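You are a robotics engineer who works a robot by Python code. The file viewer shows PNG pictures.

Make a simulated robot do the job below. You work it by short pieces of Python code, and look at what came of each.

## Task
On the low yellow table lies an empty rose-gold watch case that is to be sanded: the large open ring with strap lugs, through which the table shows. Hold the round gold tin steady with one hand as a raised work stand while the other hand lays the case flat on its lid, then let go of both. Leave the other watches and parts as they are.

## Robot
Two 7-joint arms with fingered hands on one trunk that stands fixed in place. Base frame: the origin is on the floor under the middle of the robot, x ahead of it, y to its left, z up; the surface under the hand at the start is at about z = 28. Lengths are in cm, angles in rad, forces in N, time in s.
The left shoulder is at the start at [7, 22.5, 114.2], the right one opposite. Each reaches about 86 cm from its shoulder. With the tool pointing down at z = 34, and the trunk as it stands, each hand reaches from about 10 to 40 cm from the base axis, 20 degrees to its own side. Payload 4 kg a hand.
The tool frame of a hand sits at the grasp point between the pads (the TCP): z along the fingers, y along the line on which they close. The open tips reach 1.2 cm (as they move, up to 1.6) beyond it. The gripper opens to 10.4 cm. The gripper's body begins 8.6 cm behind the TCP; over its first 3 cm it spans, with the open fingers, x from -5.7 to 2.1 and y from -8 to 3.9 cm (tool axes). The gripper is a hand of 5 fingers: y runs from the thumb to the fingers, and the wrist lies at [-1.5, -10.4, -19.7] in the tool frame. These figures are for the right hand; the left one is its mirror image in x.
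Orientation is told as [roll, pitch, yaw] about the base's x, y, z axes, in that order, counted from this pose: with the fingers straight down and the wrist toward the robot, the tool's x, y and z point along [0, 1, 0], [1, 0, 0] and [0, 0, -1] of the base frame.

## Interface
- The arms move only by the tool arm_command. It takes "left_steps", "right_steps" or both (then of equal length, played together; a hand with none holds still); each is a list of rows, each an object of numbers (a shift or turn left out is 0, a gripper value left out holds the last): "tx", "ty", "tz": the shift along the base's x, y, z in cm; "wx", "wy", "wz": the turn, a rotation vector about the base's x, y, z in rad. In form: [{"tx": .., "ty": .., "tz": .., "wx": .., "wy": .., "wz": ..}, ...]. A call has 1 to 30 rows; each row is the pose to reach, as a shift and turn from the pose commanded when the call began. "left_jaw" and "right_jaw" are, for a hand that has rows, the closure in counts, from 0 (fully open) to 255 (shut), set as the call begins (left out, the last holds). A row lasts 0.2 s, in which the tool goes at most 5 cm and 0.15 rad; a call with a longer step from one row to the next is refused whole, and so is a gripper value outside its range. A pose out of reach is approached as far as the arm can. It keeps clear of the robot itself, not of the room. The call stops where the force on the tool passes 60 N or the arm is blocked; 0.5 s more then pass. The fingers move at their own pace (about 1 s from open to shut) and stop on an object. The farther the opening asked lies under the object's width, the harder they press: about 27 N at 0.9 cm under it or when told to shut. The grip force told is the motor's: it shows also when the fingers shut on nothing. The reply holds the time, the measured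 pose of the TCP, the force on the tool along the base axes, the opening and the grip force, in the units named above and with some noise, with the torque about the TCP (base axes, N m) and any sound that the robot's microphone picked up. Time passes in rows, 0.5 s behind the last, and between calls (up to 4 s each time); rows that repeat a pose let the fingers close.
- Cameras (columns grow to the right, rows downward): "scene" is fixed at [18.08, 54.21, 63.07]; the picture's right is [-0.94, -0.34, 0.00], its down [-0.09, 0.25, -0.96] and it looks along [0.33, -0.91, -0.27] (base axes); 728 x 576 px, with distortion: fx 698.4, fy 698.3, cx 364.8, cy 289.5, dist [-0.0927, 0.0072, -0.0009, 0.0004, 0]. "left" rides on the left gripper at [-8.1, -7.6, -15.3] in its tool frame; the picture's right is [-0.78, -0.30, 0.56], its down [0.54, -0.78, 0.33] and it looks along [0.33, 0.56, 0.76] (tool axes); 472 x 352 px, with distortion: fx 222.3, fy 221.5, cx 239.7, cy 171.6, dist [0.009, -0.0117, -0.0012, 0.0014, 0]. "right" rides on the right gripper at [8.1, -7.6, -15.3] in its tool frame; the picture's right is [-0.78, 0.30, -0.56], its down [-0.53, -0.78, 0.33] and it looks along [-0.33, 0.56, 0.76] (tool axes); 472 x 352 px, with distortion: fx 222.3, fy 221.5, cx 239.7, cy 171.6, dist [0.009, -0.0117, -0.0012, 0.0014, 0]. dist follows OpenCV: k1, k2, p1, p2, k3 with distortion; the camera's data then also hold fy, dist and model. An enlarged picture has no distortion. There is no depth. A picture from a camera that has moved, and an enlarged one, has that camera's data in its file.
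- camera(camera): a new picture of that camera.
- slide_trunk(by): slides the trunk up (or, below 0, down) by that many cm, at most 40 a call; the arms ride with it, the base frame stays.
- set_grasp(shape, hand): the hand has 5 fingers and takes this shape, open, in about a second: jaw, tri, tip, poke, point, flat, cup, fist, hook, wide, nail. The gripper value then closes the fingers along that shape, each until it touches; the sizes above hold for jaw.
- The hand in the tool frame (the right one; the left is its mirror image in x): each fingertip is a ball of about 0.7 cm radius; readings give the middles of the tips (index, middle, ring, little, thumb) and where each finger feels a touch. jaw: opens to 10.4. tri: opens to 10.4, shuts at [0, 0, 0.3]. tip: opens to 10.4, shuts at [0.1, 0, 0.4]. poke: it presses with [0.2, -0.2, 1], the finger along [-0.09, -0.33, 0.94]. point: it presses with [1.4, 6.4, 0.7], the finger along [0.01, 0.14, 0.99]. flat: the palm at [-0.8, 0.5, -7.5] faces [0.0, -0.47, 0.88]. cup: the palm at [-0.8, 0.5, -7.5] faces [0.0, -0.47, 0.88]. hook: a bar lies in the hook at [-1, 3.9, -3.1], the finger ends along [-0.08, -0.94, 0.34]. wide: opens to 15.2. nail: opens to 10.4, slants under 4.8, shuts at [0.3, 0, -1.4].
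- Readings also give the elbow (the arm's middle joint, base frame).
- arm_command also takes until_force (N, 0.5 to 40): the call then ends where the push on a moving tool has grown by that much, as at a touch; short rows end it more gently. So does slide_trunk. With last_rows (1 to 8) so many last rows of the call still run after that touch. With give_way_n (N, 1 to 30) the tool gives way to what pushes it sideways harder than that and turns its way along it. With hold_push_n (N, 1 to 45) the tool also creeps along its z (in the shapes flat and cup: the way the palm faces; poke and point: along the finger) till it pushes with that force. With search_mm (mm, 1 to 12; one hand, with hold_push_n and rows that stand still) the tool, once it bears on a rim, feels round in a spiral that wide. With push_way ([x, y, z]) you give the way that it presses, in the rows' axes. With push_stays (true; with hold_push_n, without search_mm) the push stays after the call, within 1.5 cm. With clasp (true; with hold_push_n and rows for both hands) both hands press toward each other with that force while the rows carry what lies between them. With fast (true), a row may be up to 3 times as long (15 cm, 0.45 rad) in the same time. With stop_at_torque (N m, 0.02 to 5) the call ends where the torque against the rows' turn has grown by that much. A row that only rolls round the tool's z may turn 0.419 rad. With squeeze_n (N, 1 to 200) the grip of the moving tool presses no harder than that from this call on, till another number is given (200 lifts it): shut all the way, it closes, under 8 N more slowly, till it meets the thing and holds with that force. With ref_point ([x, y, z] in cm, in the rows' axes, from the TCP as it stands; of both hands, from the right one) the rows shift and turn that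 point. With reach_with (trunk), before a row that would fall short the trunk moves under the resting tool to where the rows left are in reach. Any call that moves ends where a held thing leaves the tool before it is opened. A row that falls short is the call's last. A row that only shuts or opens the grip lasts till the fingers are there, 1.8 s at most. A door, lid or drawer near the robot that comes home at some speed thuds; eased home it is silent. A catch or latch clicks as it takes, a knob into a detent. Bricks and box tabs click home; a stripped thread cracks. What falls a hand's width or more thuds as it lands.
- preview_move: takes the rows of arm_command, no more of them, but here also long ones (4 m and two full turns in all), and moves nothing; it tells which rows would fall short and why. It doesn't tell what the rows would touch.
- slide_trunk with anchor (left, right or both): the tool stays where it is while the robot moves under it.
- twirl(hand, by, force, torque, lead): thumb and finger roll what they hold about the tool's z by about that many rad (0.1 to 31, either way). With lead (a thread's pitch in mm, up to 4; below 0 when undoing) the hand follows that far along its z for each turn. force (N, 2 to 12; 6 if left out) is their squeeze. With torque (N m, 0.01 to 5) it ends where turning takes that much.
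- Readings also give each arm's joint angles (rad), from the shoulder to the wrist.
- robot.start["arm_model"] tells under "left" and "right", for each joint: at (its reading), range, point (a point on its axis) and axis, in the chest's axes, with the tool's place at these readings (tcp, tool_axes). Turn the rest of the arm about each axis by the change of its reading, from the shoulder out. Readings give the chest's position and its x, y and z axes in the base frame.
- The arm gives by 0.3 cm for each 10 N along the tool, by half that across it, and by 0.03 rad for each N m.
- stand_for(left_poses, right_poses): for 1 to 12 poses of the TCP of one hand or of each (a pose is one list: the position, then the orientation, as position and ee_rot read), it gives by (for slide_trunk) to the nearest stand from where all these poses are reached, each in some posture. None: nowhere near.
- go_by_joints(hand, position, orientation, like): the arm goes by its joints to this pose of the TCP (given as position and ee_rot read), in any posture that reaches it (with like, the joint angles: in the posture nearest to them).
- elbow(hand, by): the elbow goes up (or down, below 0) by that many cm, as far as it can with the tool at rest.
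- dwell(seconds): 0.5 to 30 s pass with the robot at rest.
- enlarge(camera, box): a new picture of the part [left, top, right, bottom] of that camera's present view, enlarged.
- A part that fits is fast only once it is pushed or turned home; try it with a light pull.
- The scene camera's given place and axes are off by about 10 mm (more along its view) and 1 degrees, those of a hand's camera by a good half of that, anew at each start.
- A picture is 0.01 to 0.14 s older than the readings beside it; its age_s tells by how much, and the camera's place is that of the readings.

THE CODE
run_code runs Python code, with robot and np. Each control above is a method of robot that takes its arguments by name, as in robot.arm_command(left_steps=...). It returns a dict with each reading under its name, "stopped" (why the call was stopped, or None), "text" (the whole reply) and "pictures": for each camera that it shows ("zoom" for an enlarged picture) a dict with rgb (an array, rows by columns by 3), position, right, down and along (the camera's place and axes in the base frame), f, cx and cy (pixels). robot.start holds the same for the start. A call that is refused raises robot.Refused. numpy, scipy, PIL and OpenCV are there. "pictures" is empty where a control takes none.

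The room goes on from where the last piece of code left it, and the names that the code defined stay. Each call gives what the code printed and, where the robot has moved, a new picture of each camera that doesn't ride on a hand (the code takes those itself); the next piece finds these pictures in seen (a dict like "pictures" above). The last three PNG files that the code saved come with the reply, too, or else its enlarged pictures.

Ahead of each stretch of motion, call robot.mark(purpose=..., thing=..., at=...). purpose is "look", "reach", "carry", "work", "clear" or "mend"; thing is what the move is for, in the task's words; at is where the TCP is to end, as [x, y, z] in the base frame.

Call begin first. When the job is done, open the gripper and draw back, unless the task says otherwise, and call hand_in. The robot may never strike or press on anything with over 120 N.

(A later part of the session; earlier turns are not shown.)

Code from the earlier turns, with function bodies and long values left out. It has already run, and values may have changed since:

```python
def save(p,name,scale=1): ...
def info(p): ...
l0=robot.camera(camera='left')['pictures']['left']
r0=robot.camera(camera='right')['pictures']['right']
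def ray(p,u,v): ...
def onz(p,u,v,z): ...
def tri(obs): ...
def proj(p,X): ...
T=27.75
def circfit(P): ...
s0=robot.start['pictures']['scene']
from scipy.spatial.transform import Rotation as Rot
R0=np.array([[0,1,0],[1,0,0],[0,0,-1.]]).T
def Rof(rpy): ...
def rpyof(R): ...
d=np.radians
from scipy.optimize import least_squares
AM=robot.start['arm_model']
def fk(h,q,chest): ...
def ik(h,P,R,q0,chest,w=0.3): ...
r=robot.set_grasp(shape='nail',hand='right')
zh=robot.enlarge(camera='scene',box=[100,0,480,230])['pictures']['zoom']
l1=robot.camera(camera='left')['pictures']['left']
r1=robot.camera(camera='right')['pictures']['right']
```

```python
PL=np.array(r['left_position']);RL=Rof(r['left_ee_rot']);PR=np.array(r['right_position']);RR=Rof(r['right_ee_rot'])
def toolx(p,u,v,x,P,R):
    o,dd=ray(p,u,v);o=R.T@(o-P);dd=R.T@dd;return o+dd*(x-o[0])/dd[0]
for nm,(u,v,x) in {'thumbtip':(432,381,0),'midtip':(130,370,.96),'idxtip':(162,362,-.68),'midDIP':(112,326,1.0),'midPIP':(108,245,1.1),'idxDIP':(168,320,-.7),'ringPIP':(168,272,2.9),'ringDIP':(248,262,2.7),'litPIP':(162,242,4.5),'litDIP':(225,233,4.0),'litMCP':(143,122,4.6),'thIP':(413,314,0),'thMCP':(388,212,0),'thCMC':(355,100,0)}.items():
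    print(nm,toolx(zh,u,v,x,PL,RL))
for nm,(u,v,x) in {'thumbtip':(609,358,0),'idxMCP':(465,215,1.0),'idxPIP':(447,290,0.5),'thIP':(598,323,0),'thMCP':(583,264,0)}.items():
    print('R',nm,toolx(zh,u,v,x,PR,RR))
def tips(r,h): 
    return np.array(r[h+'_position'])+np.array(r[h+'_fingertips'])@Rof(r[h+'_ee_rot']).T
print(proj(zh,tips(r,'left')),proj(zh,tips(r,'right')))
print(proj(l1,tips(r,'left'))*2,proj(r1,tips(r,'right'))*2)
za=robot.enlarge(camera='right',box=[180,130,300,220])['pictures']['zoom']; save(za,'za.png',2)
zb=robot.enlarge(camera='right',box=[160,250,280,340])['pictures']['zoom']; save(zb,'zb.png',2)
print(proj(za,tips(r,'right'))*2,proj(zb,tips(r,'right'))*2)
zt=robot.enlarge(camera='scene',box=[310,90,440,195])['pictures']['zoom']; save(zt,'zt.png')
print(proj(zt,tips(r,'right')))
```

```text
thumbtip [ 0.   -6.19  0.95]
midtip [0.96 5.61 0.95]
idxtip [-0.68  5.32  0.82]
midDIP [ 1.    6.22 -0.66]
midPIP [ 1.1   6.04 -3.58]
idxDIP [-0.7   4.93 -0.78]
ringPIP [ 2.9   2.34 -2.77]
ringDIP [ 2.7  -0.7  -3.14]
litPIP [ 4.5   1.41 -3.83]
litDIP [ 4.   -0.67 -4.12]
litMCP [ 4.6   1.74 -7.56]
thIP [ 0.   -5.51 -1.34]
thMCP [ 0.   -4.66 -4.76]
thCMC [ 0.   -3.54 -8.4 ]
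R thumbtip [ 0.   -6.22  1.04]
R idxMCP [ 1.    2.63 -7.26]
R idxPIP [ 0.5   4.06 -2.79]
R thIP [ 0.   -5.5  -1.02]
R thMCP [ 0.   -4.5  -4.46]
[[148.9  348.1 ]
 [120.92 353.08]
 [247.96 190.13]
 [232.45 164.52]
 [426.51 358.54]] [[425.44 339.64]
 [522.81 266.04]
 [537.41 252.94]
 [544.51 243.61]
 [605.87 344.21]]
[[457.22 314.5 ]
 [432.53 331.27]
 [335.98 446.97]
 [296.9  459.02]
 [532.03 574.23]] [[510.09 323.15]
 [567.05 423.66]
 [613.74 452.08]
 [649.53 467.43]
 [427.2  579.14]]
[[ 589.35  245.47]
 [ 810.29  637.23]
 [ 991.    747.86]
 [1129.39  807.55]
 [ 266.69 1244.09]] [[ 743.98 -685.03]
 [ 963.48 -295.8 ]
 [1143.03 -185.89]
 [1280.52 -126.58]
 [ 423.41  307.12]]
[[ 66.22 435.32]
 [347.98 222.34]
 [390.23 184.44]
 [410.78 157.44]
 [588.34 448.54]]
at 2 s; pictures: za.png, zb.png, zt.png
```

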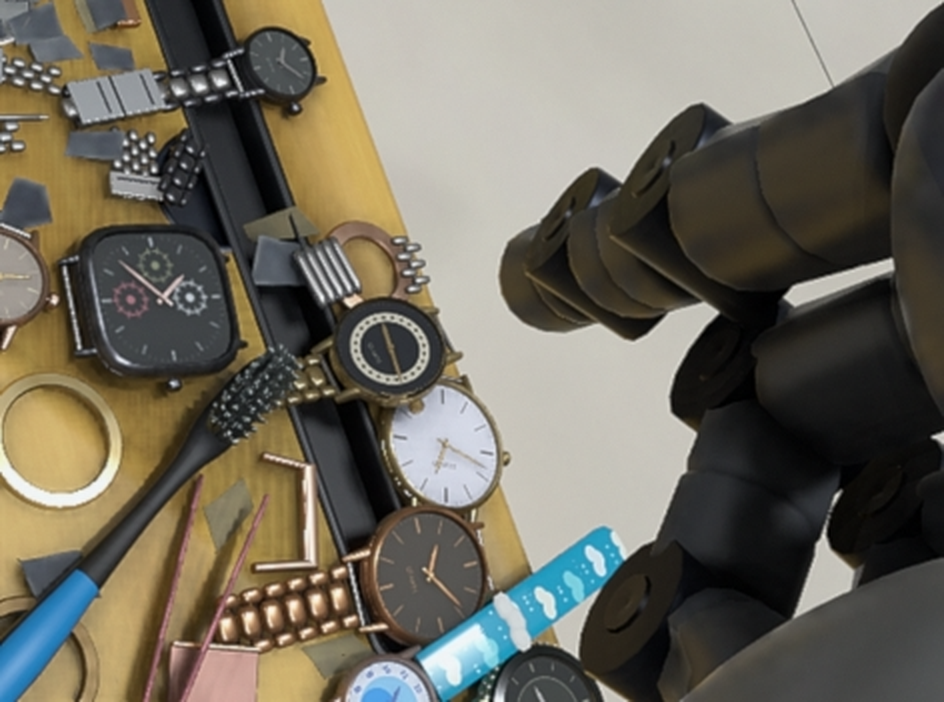

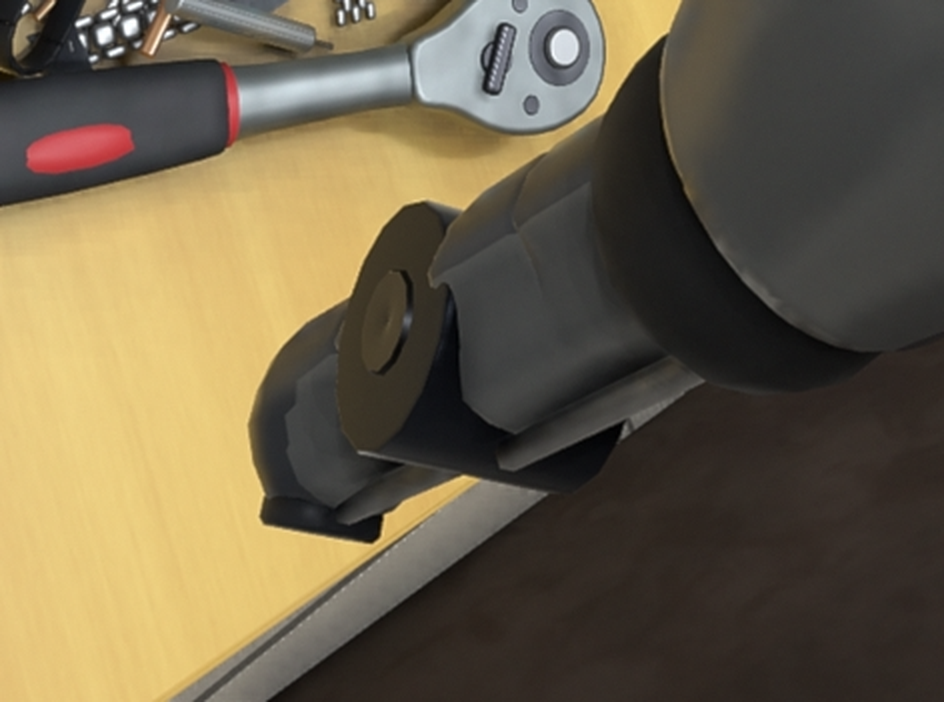

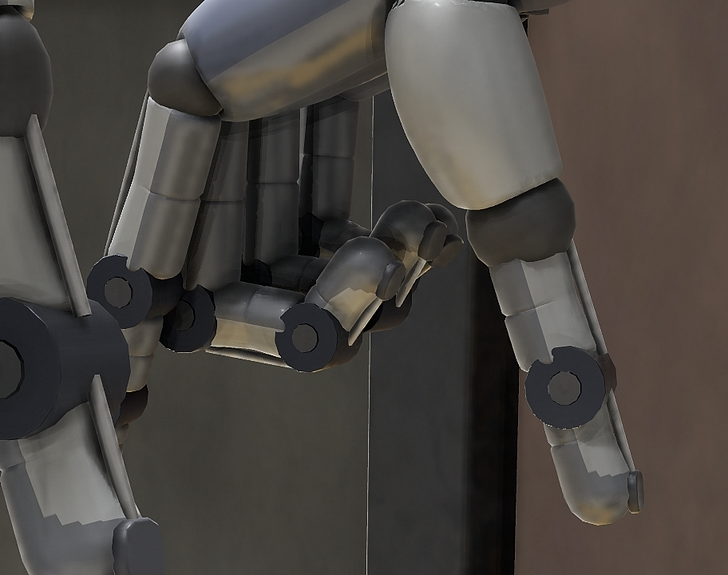

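```python
def chain(pts,rs,n=5):
    out=[]
    for i in range(len(pts)-1):
        for t in np.linspace(0,1,n):
            out.append(np.r_[np.array(pts[i])*(1-t)+np.array(pts[i+1])*t,rs[i]*(1-t)+rs[i+1]*t])
    return out
def hand(shape,o,left):
    h=o/2+0.7;k=(h-5.9)
    S=[]
    S+=chain([(0,-h,.25),(0,-5.3-k*.6,-2),(0,-4.4-k*.3,-5.4),(0,-3.3,-9.1)],[.7,1.0,1.2,1.6])
    S+=chain([(0.1 if shape=='nail' else .7,h,.3),(.4,5.3+k*.6,-1.5),(.6,4.6+k*.2,-3.6),(1.0,2.9,-8)],[.7,.9,.95,1.1])
    if shape=='tri': S+=chain([(-1,h,.3),(-1,6.4+k*.7,-1.4),(-1.1,6.3+k*.3,-4.3),(-1,3,-8.3)],[.7,.9,.95,1.1])
    else: S+=chain([(-.9,-.4,-4.3),(-1,.5,-2.8),(-1.1,3.2,-3.3),(-1,3,-8.3)],[.7,.9,.95,1.1])
    S+=chain([(-2.5,-.75,-5.4),(-2.7,-.4,-3.9),(-2.9,2.6,-3.5),(-2.9,2.6,-8.3)],[.7,.9,.95,1.1])
    S+=chain([(-3.6,-.8,-6.2),(-4.1,-.4,-4.9),(-4.6,1.7,-4.6),(-4.7,2.0,-8.3)],[.7,.85,.9,1.1])
    for x in (0.8,-1.5,-4.2): S+=chain([(x,2,-8.8),(x*.7-.5,-4,-13)],[1.6,2.2])
    S+=chain([(-1.5,-5.5,-14),(-1.5,-10.4,-19.7)],[3.8,5])
    S+=chain([(8.1,-7.6,-15.3),(8.9,-9,-17.2),(2,-8,-17)],[2.8,2.8,1.5])
    S=np.array(S)
    if left:S[:,0]*=-1
    return S
def world(S,P,R): return np.c_[S[:,:3]@R.T+P,S[:,3]]
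def clear(A,B):
    D=np.linalg.norm(A[:,None,:3]-B[None,:,:3],axis=2)-A[:,None,3]-B[None,:,3]
    i,j=np.unravel_index(D.argmin(),D.shape);return round(D.min(),1),i,j
HL=hand('tri',6.6,True);HR=hand('nail',5.2,False)
tin=np.array([50,-.3,T])
for roll in (-45,-50,-55,-60):
  for yl in (-20,0,20,40):
    Rl=Rof([d(roll),0,d(yl)]);fw=Rl[:,2]*[1,1,0];fw/=np.linalg.norm(fw)
    A=world(HL,tin+[0,0,2.0]-0.3*fw,Rl)
    low=(A[:,2]-A[:,3]-T).min()
    print(roll,yl,'low',round(low,2),[ (yr,clear(A,world(HR,tin+[0,0,4.0],Rof([0,0,d(yr)])))[0].item()) for yr in (0,20,35,52,70,90,108)])
```

```text
-45 -20 low 0.38 [(0, -3.9), (20, -0.7), (35, -0.4), (52, 0.0), (70, -0.3), (90, -0.2), (108, -0.9)]
-45 0 low 0.38 [(0, -4.0), (20, -3.9), (35, -1.2), (52, -0.5), (70, -0.0), (90, -0.3), (108, -0.3)]
-45 20 low 0.38 [(0, -2.7), (20, -4.0), (35, -4.6), (52, -1.8), (70, -0.5), (90, -0.0), (108, -0.3)]
-45 40 low 0.38 [(0, -5.0), (20, -2.7), (35, -3.8), (52, -4.7), (70, -2.1), (90, -0.5), (108, -0.1)]
-50 -20 low 0.34 [(0, -2.8), (20, -0.4), (35, -0.1), (52, 0.3), (70, 0.1), (90, 0.1), (108, -0.3)]
-50 0 low 0.34 [(0, -4.5), (20, -2.8), (35, -0.5), (52, -0.2), (70, 0.3), (90, 0.1), (108, 0.1)]
-50 20 low 0.34 [(0, -1.9), (20, -4.5), (35, -3.8), (52, -0.5), (70, -0.2), (90, 0.3), (108, 0.2)]
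-50 40 low 0.34 [(0, -3.5), (20, -1.9), (35, -3.7), (52, -4.3), (70, -0.9), (90, -0.2), (108, 0.3)]
-55 -20 low -0.03 [(0, -1.4), (20, -0.2), (35, 0.2), (52, 0.7), (70, 0.6), (90, 0.5), (108, -0.1)]
-55 0 low -0.03 [(0, -4.2), (20, -1.4), (35, -0.2), (52, 0.1), (70, 0.7), (90, 0.6), (108, 0.5)]
-55 20 low -0.03 [(0, -1.5), (20, -4.2), (35, -2.3), (52, -0.3), (70, 0.0), (90, 0.7), (108, 0.7)]
-55 40 low -0.03 [(0, -1.9), (20, -1.5), (35, -3.8), (52, -2.9), (70, -0.3), (90, 0.0), (108, 0.7)]
-60 -20 low -0.58 [(0, -0.3), (20, 0.0), (35, 0.4), (52, 1.1), (70, 1.1), (90, 0.7), (108, 0.1)]
-60 0 low -0.58 [(0, -2.8), (20, -0.3), (35, -0.1), (52, 0.3), (70, 1.0), (90, 1.1), (108, 0.7)]
-60 20 low -0.58 [(0, -1.4), (20, -2.8), (35, -0.8), (52, -0.2), (70, 0.2), (90, 1.0), (108, 1.1)]
-60 40 low -0.58 [(0, -0.3), (20, -1.4), (35, -2.9), (52, -1.3), (70, -0.2), (90, 0.2), (108, 0.9)]
at 2 s; pictures: none, as the robot has not moved
```

```python
HR=hand('nail',4.8,False)
for roll,hl in ((-50,2.0),(-55,2.2)):
  for yl in (-15,0,15,30):
    Rl=Rof([d(roll),0,d(yl)]);fw=Rl[:,2]*[1,1,0];fw/=np.linalg.norm(fw)
    A=world(HL,tin+[0,0,hl]-0.7*fw,Rl)
    low=(A[:,2]-A[:,3]-T).min()
    for b in (0,15,25):
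        print(roll,yl,'b',b,'low',round(low,2),[ (yr,clear(A,world(HR,tin+[0,0,4.1],Rof([d(b),0,d(yr)])))[0].item()) for yr in (20,35,52,65,80)])
```

```text
-50 -15 b 0 low 0.34 [(20, -0.1), (35, 0.1), (52, 0.6), (65, 0.8), (80, 0.4)]
-50 -15 b 15 low 0.34 [(20, -0.1), (35, -0.0), (52, 0.3), (65, 0.3), (80, -0.4)]
-50 -15 b 25 low 0.34 [(20, -0.1), (35, -0.1), (52, 0.0), (65, -0.1), (80, -0.9)]
-50 0 b 0 low 0.34 [(20, -2.4), (35, -0.1), (52, 0.1), (65, 0.6), (80, 0.8)]
-50 0 b 15 low 0.34 [(20, -0.1), (35, -0.1), (52, 0.0), (65, 0.2), (80, 0.3)]
-50 0 b 25 low 0.34 [(20, -0.1), (35, -0.1), (52, -0.1), (65, 0.0), (80, -0.1)]
-50 15 b 0 low 0.34 [(20, -5.1), (35, -2.4), (52, -0.1), (65, 0.1), (80, 0.6)]
-50 15 b 15 low 0.34 [(20, -0.7), (35, -0.1), (52, -0.0), (65, -0.0), (80, 0.2)]
-50 15 b 25 low 0.34 [(20, -0.0), (35, -0.1), (52, -0.1), (65, -0.1), (80, 0.0)]
-50 30 b 0 low 0.34 [(20, -3.1), (35, -5.1), (52, -2.1), (65, -0.1), (80, 0.1)]
-50 30 b 15 low 0.34 [(20, -2.0), (35, -0.7), (52, -0.1), (65, -0.1), (80, -0.0)]
-50 30 b 25 low 0.34 [(20, 0.2), (35, -0.0), (52, -0.1), (65, -0.1), (80, -0.1)]
-55 -15 b 0 low 0.17 [(20, 0.0), (35, 0.3), (52, 0.9), (65, 1.1), (80, 0.8)]
-55 -15 b 15 low 0.17 [(20, -0.0), (35, 0.2), (52, 0.5), (65, 0.5), (80, -0.1)]
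-55 -15 b 25 low 0.17 [(20, -0.0), (35, 0.2), (52, 0.4), (65, 0.1), (80, -0.6)]
-55 0 b 0 low 0.17 [(20, -1.1), (35, 0.0), (52, 0.4), (65, 0.8), (80, 1.1)]
-55 0 b 15 low 0.17 [(20, -0.1), (35, -0.0), (52, 0.2), (65, 0.5), (80, 0.5)]
-55 0 b 25 low 0.17 [(20, -0.1), (35, -0.0), (52, 0.1), (65, 0.3), (80, 0.1)]
-55 15 b 0 low 0.17 [(20, -3.6), (35, -1.1), (52, 0.1), (65, 0.3), (80, 0.8)]
-55 15 b 15 low 0.17 [(20, -0.1), (35, -0.1), (52, 0.0), (65, 0.2), (80, 0.5)]
-55 15 b 25 low 0.17 [(20, -0.1), (35, -0.1), (52, -0.0), (65, 0.2), (80, 0.3)]
-55 30 b 0 low 0.17 [(20, -3.2), (35, -3.6), (52, -0.7), (65, 0.0), (80, 0.3)]
-55 30 b 15 low 0.17 [(20, -0.7), (35, -0.1), (52, -0.1), (65, -0.0), (80, 0.2)]
-55 30 b 25 low 0.17 [(20, 0.2), (35, -0.1), (52, -0.1), (65, -0.0), (80, 0.2)]
at 2 s; pictures: none, as the robot has not moved
```

```python
cmd={'left':(np.array([42.3,12.23,57.97]),Rof([0,0,0])),'right':(np.array([45.46,-22.07,55.02]),Rof([0,0,0]))}
def row(h,P,R,base=None):
    P0,Rb=base or cmd[h];t=np.array(P,float)-P0;w=Rot.from_matrix(R@Rb.T).as_rotvec()
    return dict(tx=float(t[0]),ty=float(t[1]),tz=float(t[2]),wx=float(w[0]),wy=float(w[1]),wz=float(w[2]))
for dz in (32,36):
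  for yl,yr in ((-10,68),(0,80)):
    up=np.array([0,0,dz])
    Rl=Rof([d(-52),0,d(yl)])
    L=[row('left',np.array([50,3,36])+up,Rl),row('left',np.array([50,0.4,29.9])+up,Rl)]+[row('left',np.array([50,0.4,29.9])+up,Rl)]*3
    Rr=[row('right',np.array([58,-13.8,36])+up,Rof([0,0,d(52)])),row('right',np.array([58,-13.8,28.4])+up,Rof([0,0,d(52)])),row('right',np.array([57,-12,35])+up,Rof([0,0,d(55)])),row('right',np.array([50,-.3,35])+up,Rof([0,0,d(yr)])),row('right',np.array([50,-.3,31.5])+up,Rof([0,0,d(yr)]))]
    print(dz,yl,yr,robot.preview_move(left_steps=L,right_steps=Rr)['text'])
```

```text
32 -10 68 every row is in reach
left fingertips at the last pose, as now bent (base frame): [[55.6, -1.3, 62.3], [55.9, -0.4, 60.9], [50.4, 6.3, 63.3], [50.5, 7.5, 62.8], [44.1, 1.3, 61.7]]
right fingertips at the last pose, as now bent (base frame): [[52.1, 5.0, 63.2], [50.7, -1.1, 67.7], [52.0, -2.0, 68.5], [53.0, -2.5, 69.1], [47.8, -5.8, 63.3]]
32 0 80 every row is in reach
left fingertips at the last pose, as now bent (base frame): [[55.8, -0.3, 62.3], [55.9, 0.6, 60.9], [49.4, 6.3, 63.3], [49.3, 7.5, 62.8], [44.0, 0.2, 61.7]]
right fingertips at the last pose, as now bent (base frame): [[51.0, 5.4, 63.2], [50.8, -0.9, 67.7], [52.3, -1.6, 68.5], [53.4, -1.9, 69.1], [48.9, -6.2, 63.3]]
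36 -10 68 every row is in reach
left fingertips at the last pose, as now bent (base frame): [[55.6, -1.3, 66.3], [55.9, -0.4, 64.9], [50.4, 6.3, 67.3], [50.5, 7.5, 66.8], [44.1, 1.3, 65.7]]
right fingertips at the last pose, as now bent (base frame): [[52.1, 5.0, 67.2], [50.7, -1.1, 71.7], [52.0, -2.0, 72.5], [53.0, -2.5, 73.1], [47.8, -5.8, 67.3]]
36 0 80 every row is in reach
left fingertips at the last pose, as now bent (base frame): [[55.8, -0.3, 66.3], [55.9, 0.6, 64.9], [49.4, 6.3, 67.3], [49.3, 7.5, 66.8], [44.0, 0.2, 65.7]]
right fingertips at the last pose, as now bent (base frame): [[51.0, 5.4, 67.2], [50.8, -0.9, 71.7], [52.3, -1.6, 72.5], [53.4, -1.9, 73.1], [48.9, -6.2, 67.3]]
at 2 s; pictures: scene
```

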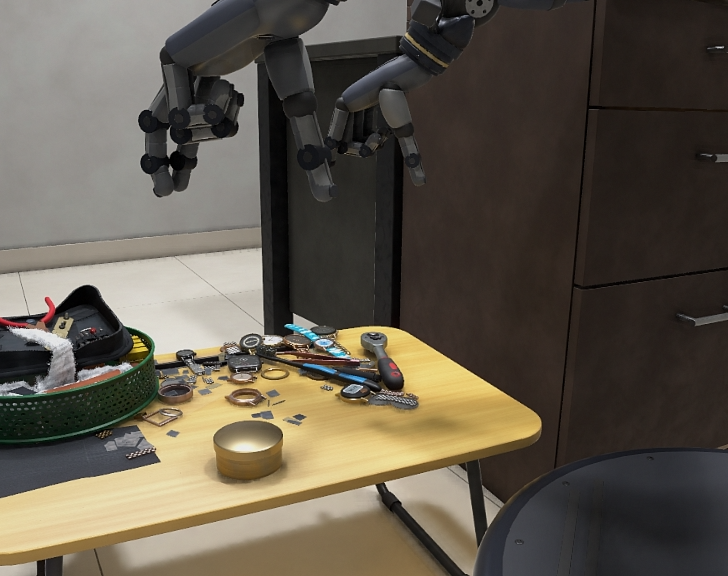

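```python
print('cabinet floor',onz(s0,500,497,0),onz(s0,452,462,0))
print('base top',onz(s0,478,560,28),onz(s0,560,468,28),onz(s0,700,447,28))
for h,P in (('left',[42.3,12.23,43]),('right',[45.46,-22.07,40])):
    q=AM[h]['at']
    for cz in (99.2,93,87,81.2):
        q,e,er,pts=ik(h,np.array(P),Rof([0,0,0]),q,np.array([0,0,cz]))
        print(h,cz,q,round(e,2),pts[3])
```

```text
cabinet floor [ 31.13 -47.13   0.  ] [ 41.2  -55.78   0.  ]
base top [25.45  7.53 28.  ] [20.59 -9.22 28.  ] [  6.83 -18.18  28.  ]
left 99.2 [-0.09  0.26 -0.55  1.71 -0.23 -0.97  0.71] 0.0 [ 5.74 29.99 67.03]
left 93 [-0.09  0.29 -0.54  1.91 -0.18 -1.16  0.65] 0.0 [ 5.98 30.82 61.02]
left 87 [-0.05  0.29 -0.52  2.08 -0.13 -1.35  0.61] 0.0 [ 7.18 30.96 55.04]
left 81.2 [ 0.02  0.27 -0.51  2.22 -0.09 -1.55  0.56] 0.0 [ 9.43 30.44 49.2 ]
right 99.2 [-0.    0.48 -0.55  1.56 -0.   -0.77  0.71] 0.0 [  8.61 -36.73  69.42]
right 93 [-0.01  0.55 -0.52  1.78  0.07 -0.95  0.7 ] 0.0 [  8.4  -38.9   64.34]
right 87 [ 0.01  0.61 -0.49  1.96  0.14 -1.12  0.69] 0.0 [  8.98 -40.51  59.36]
right 81.2 [ 0.06  0.65 -0.45  2.1   0.22 -1.28  0.68] 0.0 [ 10.3  -41.64  54.46]
at 2 s; pictures: none, as the robot has not moved
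```

```python
zk=robot.enlarge(camera='scene',box=[420,380,660,570])['pictures']['zoom']; save(zk,'zk.png')
zk2=robot.enlarge(camera='scene',box=[380,0,728,275])['pictures']['zoom']; save(zk2,'zk2.png')
zk3=robot.enlarge(camera='right',box=[120,130,472,352])['pictures']['zoom']; 
im=np.clip((zk3['rgb']/255.)**0.6*255,0,255);save({'rgb':im},'zk3.png',2)
```

```text
at 2 s; pictures: zk.png, zk2.png, zk3.png
```

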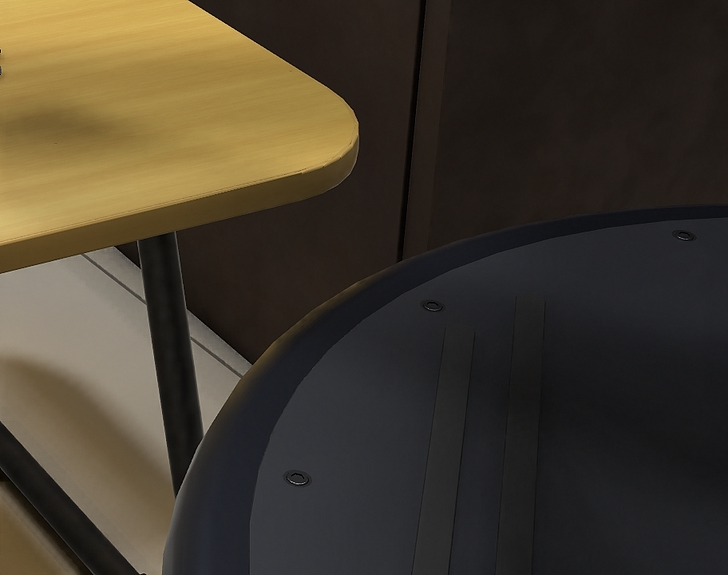

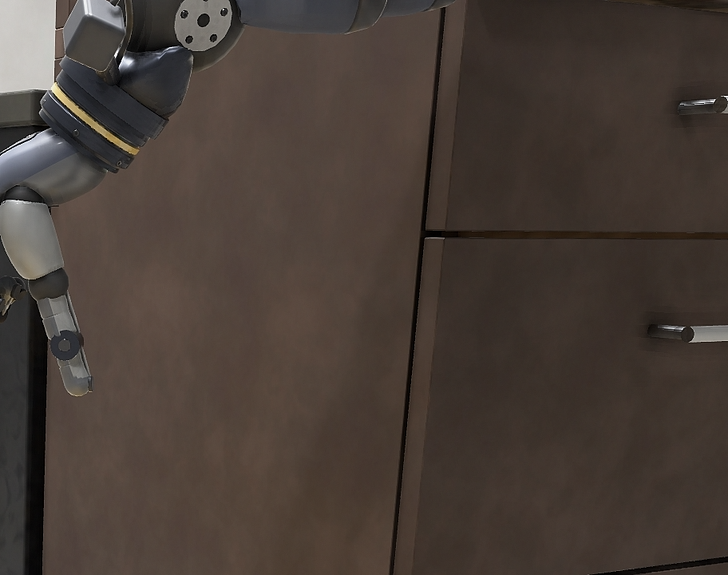

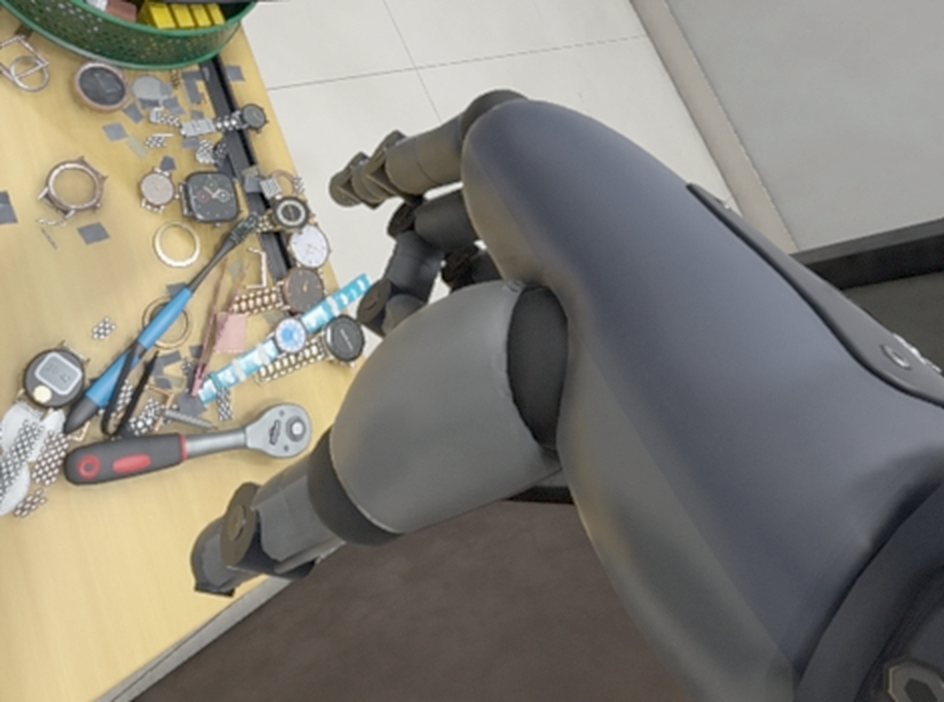

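```python
a1,a2=onz(zk,252,362,0),onz(zk,115,247,0);print('foot S',a1,a2)
b1,b2=onz(zk3,132/2,700/2,0),onz(zk3,298/2,582/2,0);print('foot R',b1,b2)
for nm,(p,u,v) in {'lo':(zk,428,250),'hi':(zk2,466,5),'mid':(zk2,414,570)}.items():
    for (e1,e2) in ((a1,a2),(b1,b2)):
        o,dd=ray(p,u,v);A=np.c_[dd[:2],-(e2-e1)[:2]];s=np.linalg.solve(A,(e1-o)[:2]);print(nm,o+dd*s[0])
# drawer front direction from horizontal gap
o,dd=ray(zk2,446,234);A=np.c_[dd[:2],-(a2-a1)[:2]];s=np.linalg.solve(A,(a1-o)[:2]);print('gap',o+dd*s[0])
o,dd=ray(s0,587,286);A=np.c_[dd[:2],-(a2-a1)[:2]];s=np.linalg.solve(A,(a1-o)[:2]);g=o+dd*s[0];print('gap2',g,onz(s0,727,269,g[2]))
```

```text
foot S [ 30.15 -45.55   0.  ] [ 39.99 -55.21   0.  ]
foot R [ 26.68 -45.06   0.  ] [ 41.09 -59.97   0.  ]
lo [ 21.1  -36.65  13.48]
lo [ 21.19 -39.38  12.  ]
hi [ 20.64 -36.2   74.59]
hi [ 20.72 -38.89  74.93]
mid [ 20.77 -36.33  41.33]
mid [ 20.85 -39.02  40.68]
gap [ 20.63 -36.19  61.97]
gap2 [ 20.36 -35.92  39.71] [  1.46 -52.55  39.71]
at 2 s; pictures: none, as the robot has not moved
```

```python
def ik_e(h,P,R,q0,chest,ey):
    rg=np.array(AM[h]['range'])
    def f(x):
        p,r,pts=fk(h,x,chest)
        return np.r_[p-P,20*Rot.from_matrix(r@R.T).as_rotvec(),0.3*(pts[3][1]-ey)]
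    q=least_squares(f,q0,bounds=(rg[:,0]+.01,rg[:,1]-.01)).x
    p,r,pts=fk(h,q,chest);return q,np.linalg.norm(p-P),pts
CC=np.array([20.7,-36.3])
def cabdist(pts):
    best=99
    for a,b in ((1,3),(3,4),(4,5)):
        for t in np.linspace(0,1,15):
            p=(pts[a]*(1-t)+pts[b]*t)[:2]-CC
            u=p@np.array([.70,-.714]);v=p@np.array([-.75,-.66])
            best=min(best,np.hypot(min(u,0),min(v,0)))
    return round(best,1)
q0=np.array(AM['right']['at'])
qh,e,pts=ik_e('right',np.array([56,-13.5,55]),Rof([0,0,d(52)]),q0,np.array([0,0,114.2]),-22.5);print(qh,e,pts[3])
for t in np.linspace(0,1,6):
    p,R_,pts=fk('right',q0*(1-t)+qh*t,np.array([0,0,114.2]));print(p,rpyof(R_),pts[3],cabdist(pts))
q=qh
for P,yaw,cz in (([56,-13.5,38],52,97.2),([56,-13.5,38],52,81.2),([58,-13.8,28.4],52,81.2),([50,-.3,35],68,81.2),([50,-.3,31.5],68,81.2)):
    q,e,er,pts=ik('right',np.array(P),Rof([0,0,d(yaw)]),q,np.array([0,0,cz]));print(P,q,round(e,2),pts[3],cabdist(pts))
```

```text
[ 0.38 -0.    0.01  0.93  0.61 -0.98 -1.17] 4.143292829991331e-13 [ 21.22 -22.5   84.38]
[ 45.42 -22.12  55.  ] [ 0. -0.  0.] [  8.57 -36.78  84.44] 4.4
[ 48.44 -23.55  54.52] [-0.08  0.06  0.12] [ 11.07 -34.05  83.51] 4.6
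[ 50.72 -23.51  54.16] [-0.1   0.13  0.27] [ 13.66 -31.23  83.03] 6.0
[ 52.58 -21.84  53.98] [-0.07  0.16  0.46] [ 16.27 -28.36  83.03] 8.0
[ 54.3  -18.47  54.16] [-0.02  0.12  0.68] [ 18.81 -25.44  83.48] 10.6
[ 56.  -13.5  55. ] [0.   0.   0.91] [ 21.22 -22.5   84.38] 13.4
[56, -13.5, 38] [ 0.38 -0.    0.01  0.93  0.61 -0.98 -1.17] 0.0 [ 21.22 -22.5   67.38] 13.4
[56, -13.5, 38] [ 0.36  0.01 -0.01  1.5   0.51 -1.43 -0.86] 0.0 [ 20.42 -22.93  51.01] 13.0
[58, -13.8, 28.4] [ 0.41  0.01  0.    1.11  0.56 -1.15 -1.05] 0.0 [ 21.89 -22.77  51.71] 13.2
[50, -0.3, 35] [ 0.27 -0.12 -0.23  1.49  0.46 -1.39 -0.94] 0.0 [ 17.64 -17.96  50.25] 17.7
[50, -0.3, 31.5] [ 0.26 -0.12 -0.22  1.39  0.47 -1.3  -0.99] 0.0 [ 17.35 -18.07  50.14] 17.7
at 2 s; pictures: none, as the robot has not moved
```

```python
views={'left':[l0],'right':[r0]}
robot.mark(purpose='reach',thing='rose-gold watch case',at=[56,-13.5,55])
r=robot.go_by_joints(hand='right',position=[56,-13.5,55],orientation=[0,0,float(d(52))],like=[float(x) for x in qh]);print(r['text'])
r2=robot.camera(camera='right')['pictures']['right']; save(r2,'r2.png',2)
```

```text
time_s: 4.5
left_position: [42.31, 12.22, 57.97]
left_ee_rot: [-0.001, 0.0, 0.001]
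left_force: [0.6, 0.4, -1.2]
left_torque: [0.02, 0.01, 0.01]
left_opening: 10.23
left_grip_force: 0.0
left_shape: tri
left_fingertips: [[-0.68, 5.87, 0.31], [0.96, 5.96, 0.33], [2.54, -0.74, -5.47], [3.54, -0.81, -6.26], [0.0, -5.99, 0.17]]
left_joint angles: [-0.091, 0.26, -0.55, 1.709, -0.23, -0.969, 0.709]
left_elbow: [5.72, 30.23, 82.32]
right_position: [56.01, -13.43, 54.98]
right_ee_rot: [-0.001, 0.002, 0.907]
right_force: [0.0, -0.1, -0.1]
right_torque: [-0.01, 0.01, 0.0]
right_opening: 10.4
right_grip_force: 0.1
right_shape: nail
right_fingertips: [[0.06, 5.8, 0.18], [-0.91, -0.34, -4.65], [-2.53, -0.67, -5.47], [-3.63, -0.77, -6.21], [0.04, -6.01, 0.19]]
right_joint angles: [0.384, 0.017, -0.033, 0.939, 0.628, -0.97, -1.15]
right_elbow: [21.07, -22.94, 84.29]
trunk travel left (down, up): [-63.7, 30.3]
chest position: [-0.03, 0.04, 114.18]
chest axes: [[1.0, 0.0, -0.0001], [0.0, 1.0, 0.0001], [0.0001, -0.0001, 1.0]]
at 5 s; pictures: scene, r2.png
```

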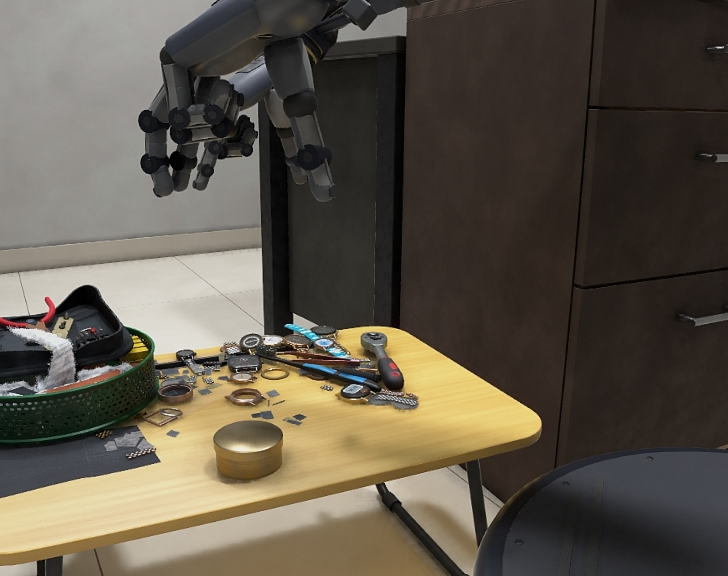

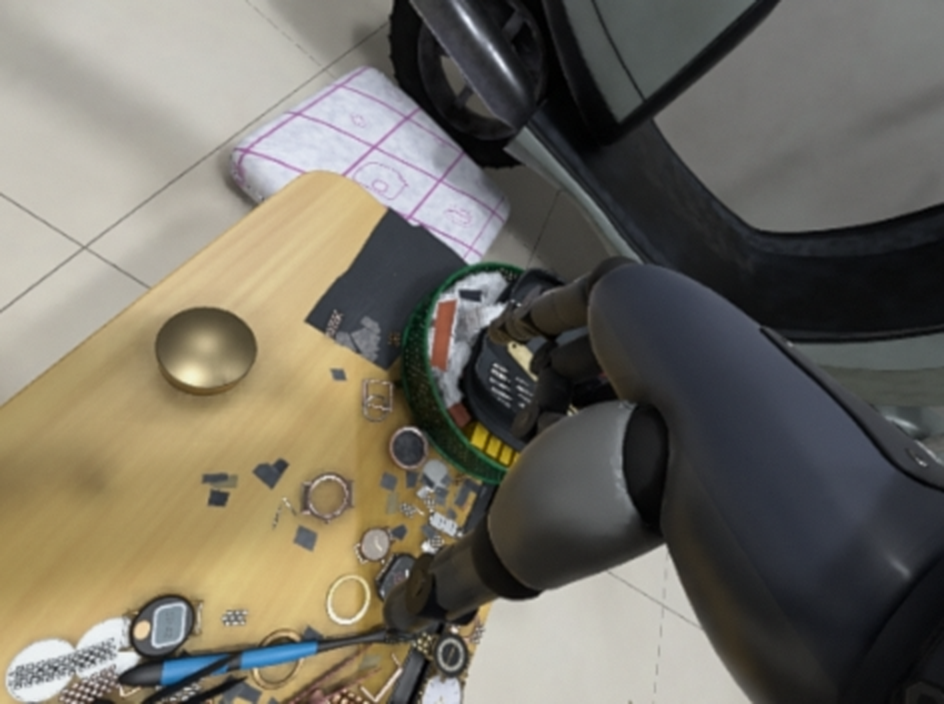

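```python
r2c=robot.enlarge(camera='right',box=[95,215,215,305])['pictures']['zoom']
r2t=robot.enlarge(camera='right',box=[60,135,180,225])['pictures']['zoom']
rd2=r
robot.mark(purpose='reach',thing='rose-gold watch case and round gold tin',at=[56,-13.5,38])
r=robot.slide_trunk(by=-17);print(r['text'])
rd3=r
r3=robot.camera(camera='right')['pictures']['right']; save(r3,'r3.png',2)
l3=robot.camera(camera='left')['pictures']['left']; save(l3,'l3.png',2)
```

```text
time_s: 7.2
left_position: [42.37, 12.1, 40.91]
left_ee_rot: [-0.001, 0.0, 0.001]
left_force: [-0.6, -0.5, 0.4]
left_torque: [-0.03, 0.01, 0.02]
left_opening: 10.23
left_grip_force: 0.1
left_shape: tri
left_fingertips: [[-0.68, 5.87, 0.31], [0.96, 5.96, 0.33], [2.54, -0.74, -5.47], [3.54, -0.81, -6.26], [0.0, -5.99, 0.17]]
left_joint angles: [-0.091, 0.257, -0.548, 1.7, -0.232, -0.962, 0.707]
left_elbow: [5.73, 29.82, 65.23]
right_position: [55.96, -13.5, 38.07]
right_ee_rot: [-0.005, 0.003, 0.905]
right_force: [-0.2, 0.0, 0.5]
right_torque: [-0.01, -0.02, 0.0]
right_opening: 10.4
right_grip_force: 0.0
right_shape: nail
right_fingertips: [[0.06, 5.8, 0.18], [-0.91, -0.34, -4.65], [-2.53, -0.67, -5.47], [-3.63, -0.77, -6.21], [0.04, -6.01, 0.19]]
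right_joint angles: [0.386, 0.012, -0.024, 0.93, 0.623, -0.967, -1.155]
right_elbow: [21.35, -22.85, 67.54]
trunk travel left (down, up): [-46.7, 47.3]
chest position: [0.01, -0.1, 97.34]
chest axes: [[1.0, 0.0, -0.0002], [0.0, 1.0, 0.0], [0.0002, 0.0, 1.0]]
at 7 s; pictures: scene, r3.png, l3.png
```

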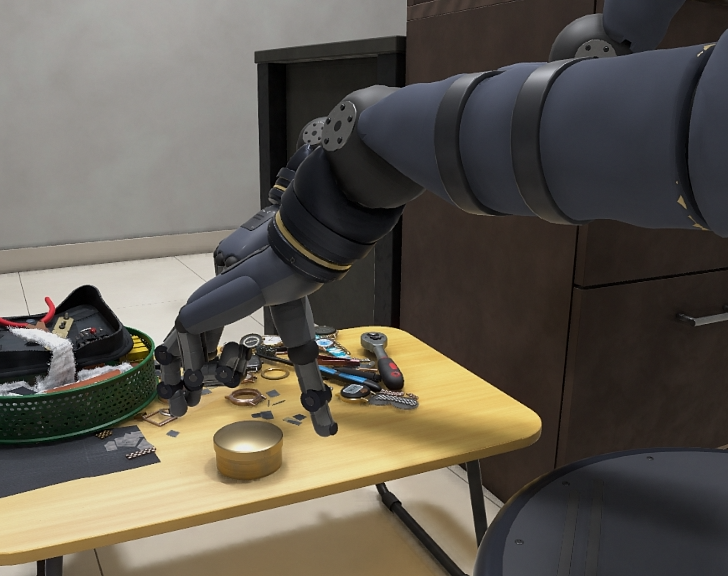

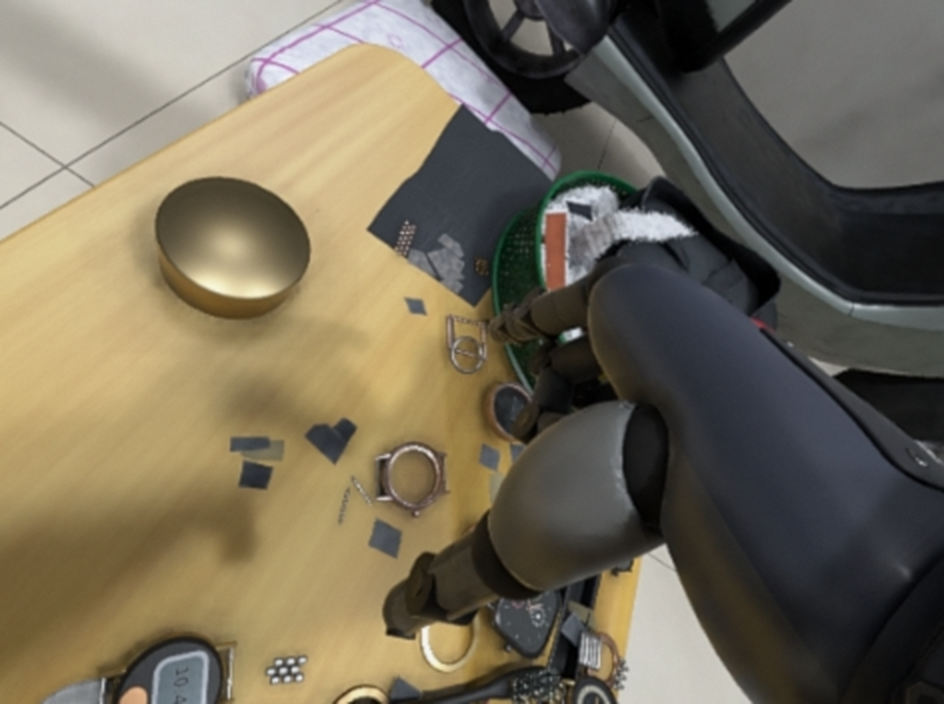

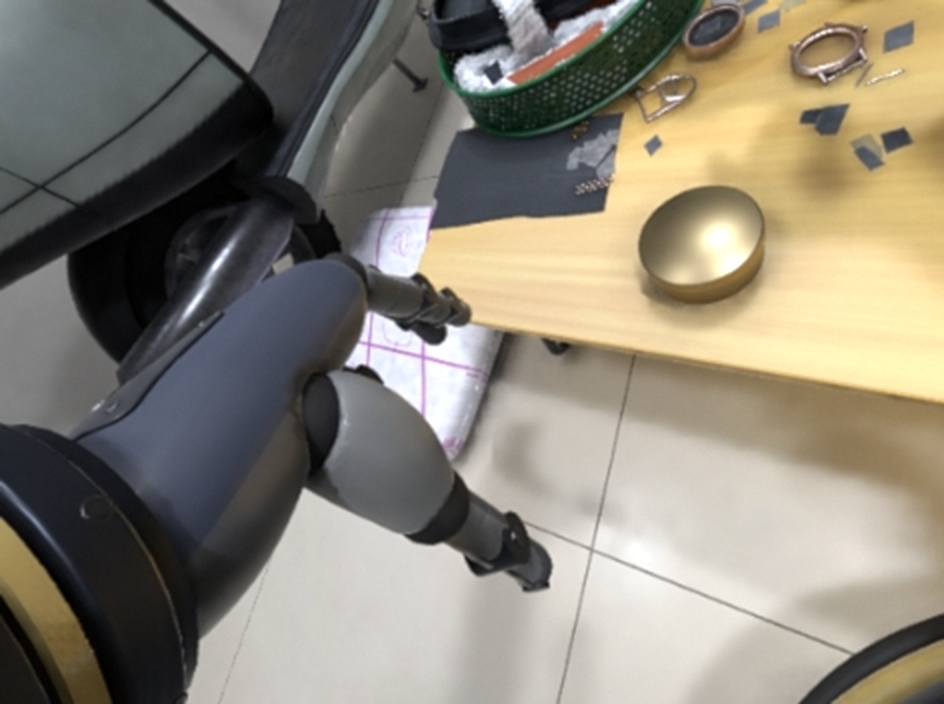

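```python
r3c=robot.enlarge(camera='right',box=[110,195,230,285])['pictures']['zoom']
r3t=robot.enlarge(camera='right',box=[55,78,175,168])['pictures']['zoom']
l3c=robot.enlarge(camera='left',box=[352,0,472,90])['pictures']['zoom']
l3t=robot.enlarge(camera='left',box=[292,78,412,168])['pictures']['zoom']
zs3=robot.enlarge(camera='scene',box=[150,340,350,490])['pictures']['zoom']
r=robot.slide_trunk(by=-6,anchor='both')
def show(r):
    for k in ('stopped','time_s','left_position','left_ee_rot','left_force','left_opening','left_grip_force','left_elbow','right_position','right_ee_rot','right_force','right_opening','right_grip_force','right_elbow','chest position'): print(k,r.get(k),end='; ')
    print()
show(r)
if r['right_elbow'][1]>-25.5 and r['stopped'] is None:
    r=robot.slide_trunk(by=-10,anchor='both');print(r['text'])
save(r2c,'a.png',2);save(r3c,'b.png',2);save(l3c,'c.png',2)
```

```text
stopped None; time_s 8.8; left_position [42.38, 12.12, 40.91]; left_ee_rot [-0.001, 0.0, 0.001]; left_force [0.1, -0.2, 0.5]; left_opening 10.23; left_grip_force 0.1; left_elbow [5.89, 30.93, 59.33]; right_position [55.88, -13.56, 38.01]; right_ee_rot [-0.005, 0.005, 0.905]; right_force [0.0, 0.6, -0.4]; right_opening 10.4; right_grip_force 0.1; right_elbow [19.59, -23.03, 60.66]; chest position [-0.02, 0.01, 91.24]; 
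time_s: 11.0
left_position: [42.33, 12.13, 40.91]
left_ee_rot: [-0.001, 0.0, 0.001]
left_force: [-0.2, -0.6, -0.5]
left_torque: [0.0, 0.01, -0.02]
left_opening: 10.23
left_grip_force: 0.1
left_shape: tri
left_fingertips: [[-0.68, 5.87, 0.31], [0.96, 5.96, 0.33], [2.54, -0.74, -5.47], [3.54, -0.81, -6.26], [0.0, -5.99, 0.17]]
left_joint angles: [-0.007, 0.281, -0.51, 2.171, -0.105, -1.477, 0.578]
left_elbow: [8.64, 30.7, 49.44]
right_position: [55.99, -13.38, 38.13]
right_ee_rot: [-0.005, 0.003, 0.905]
right_force: [0.3, 0.1, 0.8]
right_torque: [0.02, -0.01, 0.01]
right_opening: 10.4
right_grip_force: 0.0
right_shape: nail
right_fingertips: [[0.06, 5.8, 0.18], [-0.91, -0.34, -4.65], [-2.53, -0.67, -5.47], [-3.63, -0.77, -6.21], [0.04, -6.01, 0.19]]
right_joint angles: [0.358, 0.033, -0.035, 1.501, 0.525, -1.424, -0.84]
right_elbow: [20.61, -23.37, 50.99]
trunk travel left (down, up): [-30.7, 63.3]
chest position: [0.1, 0.02, 81.19]
chest axes: [[1.0, 0.0, -0.0001], [0.0, 1.0, 0.0], [0.0001, 0.0, 1.0]]
at 11 s; pictures: scene, a.png, b.png, c.png
```

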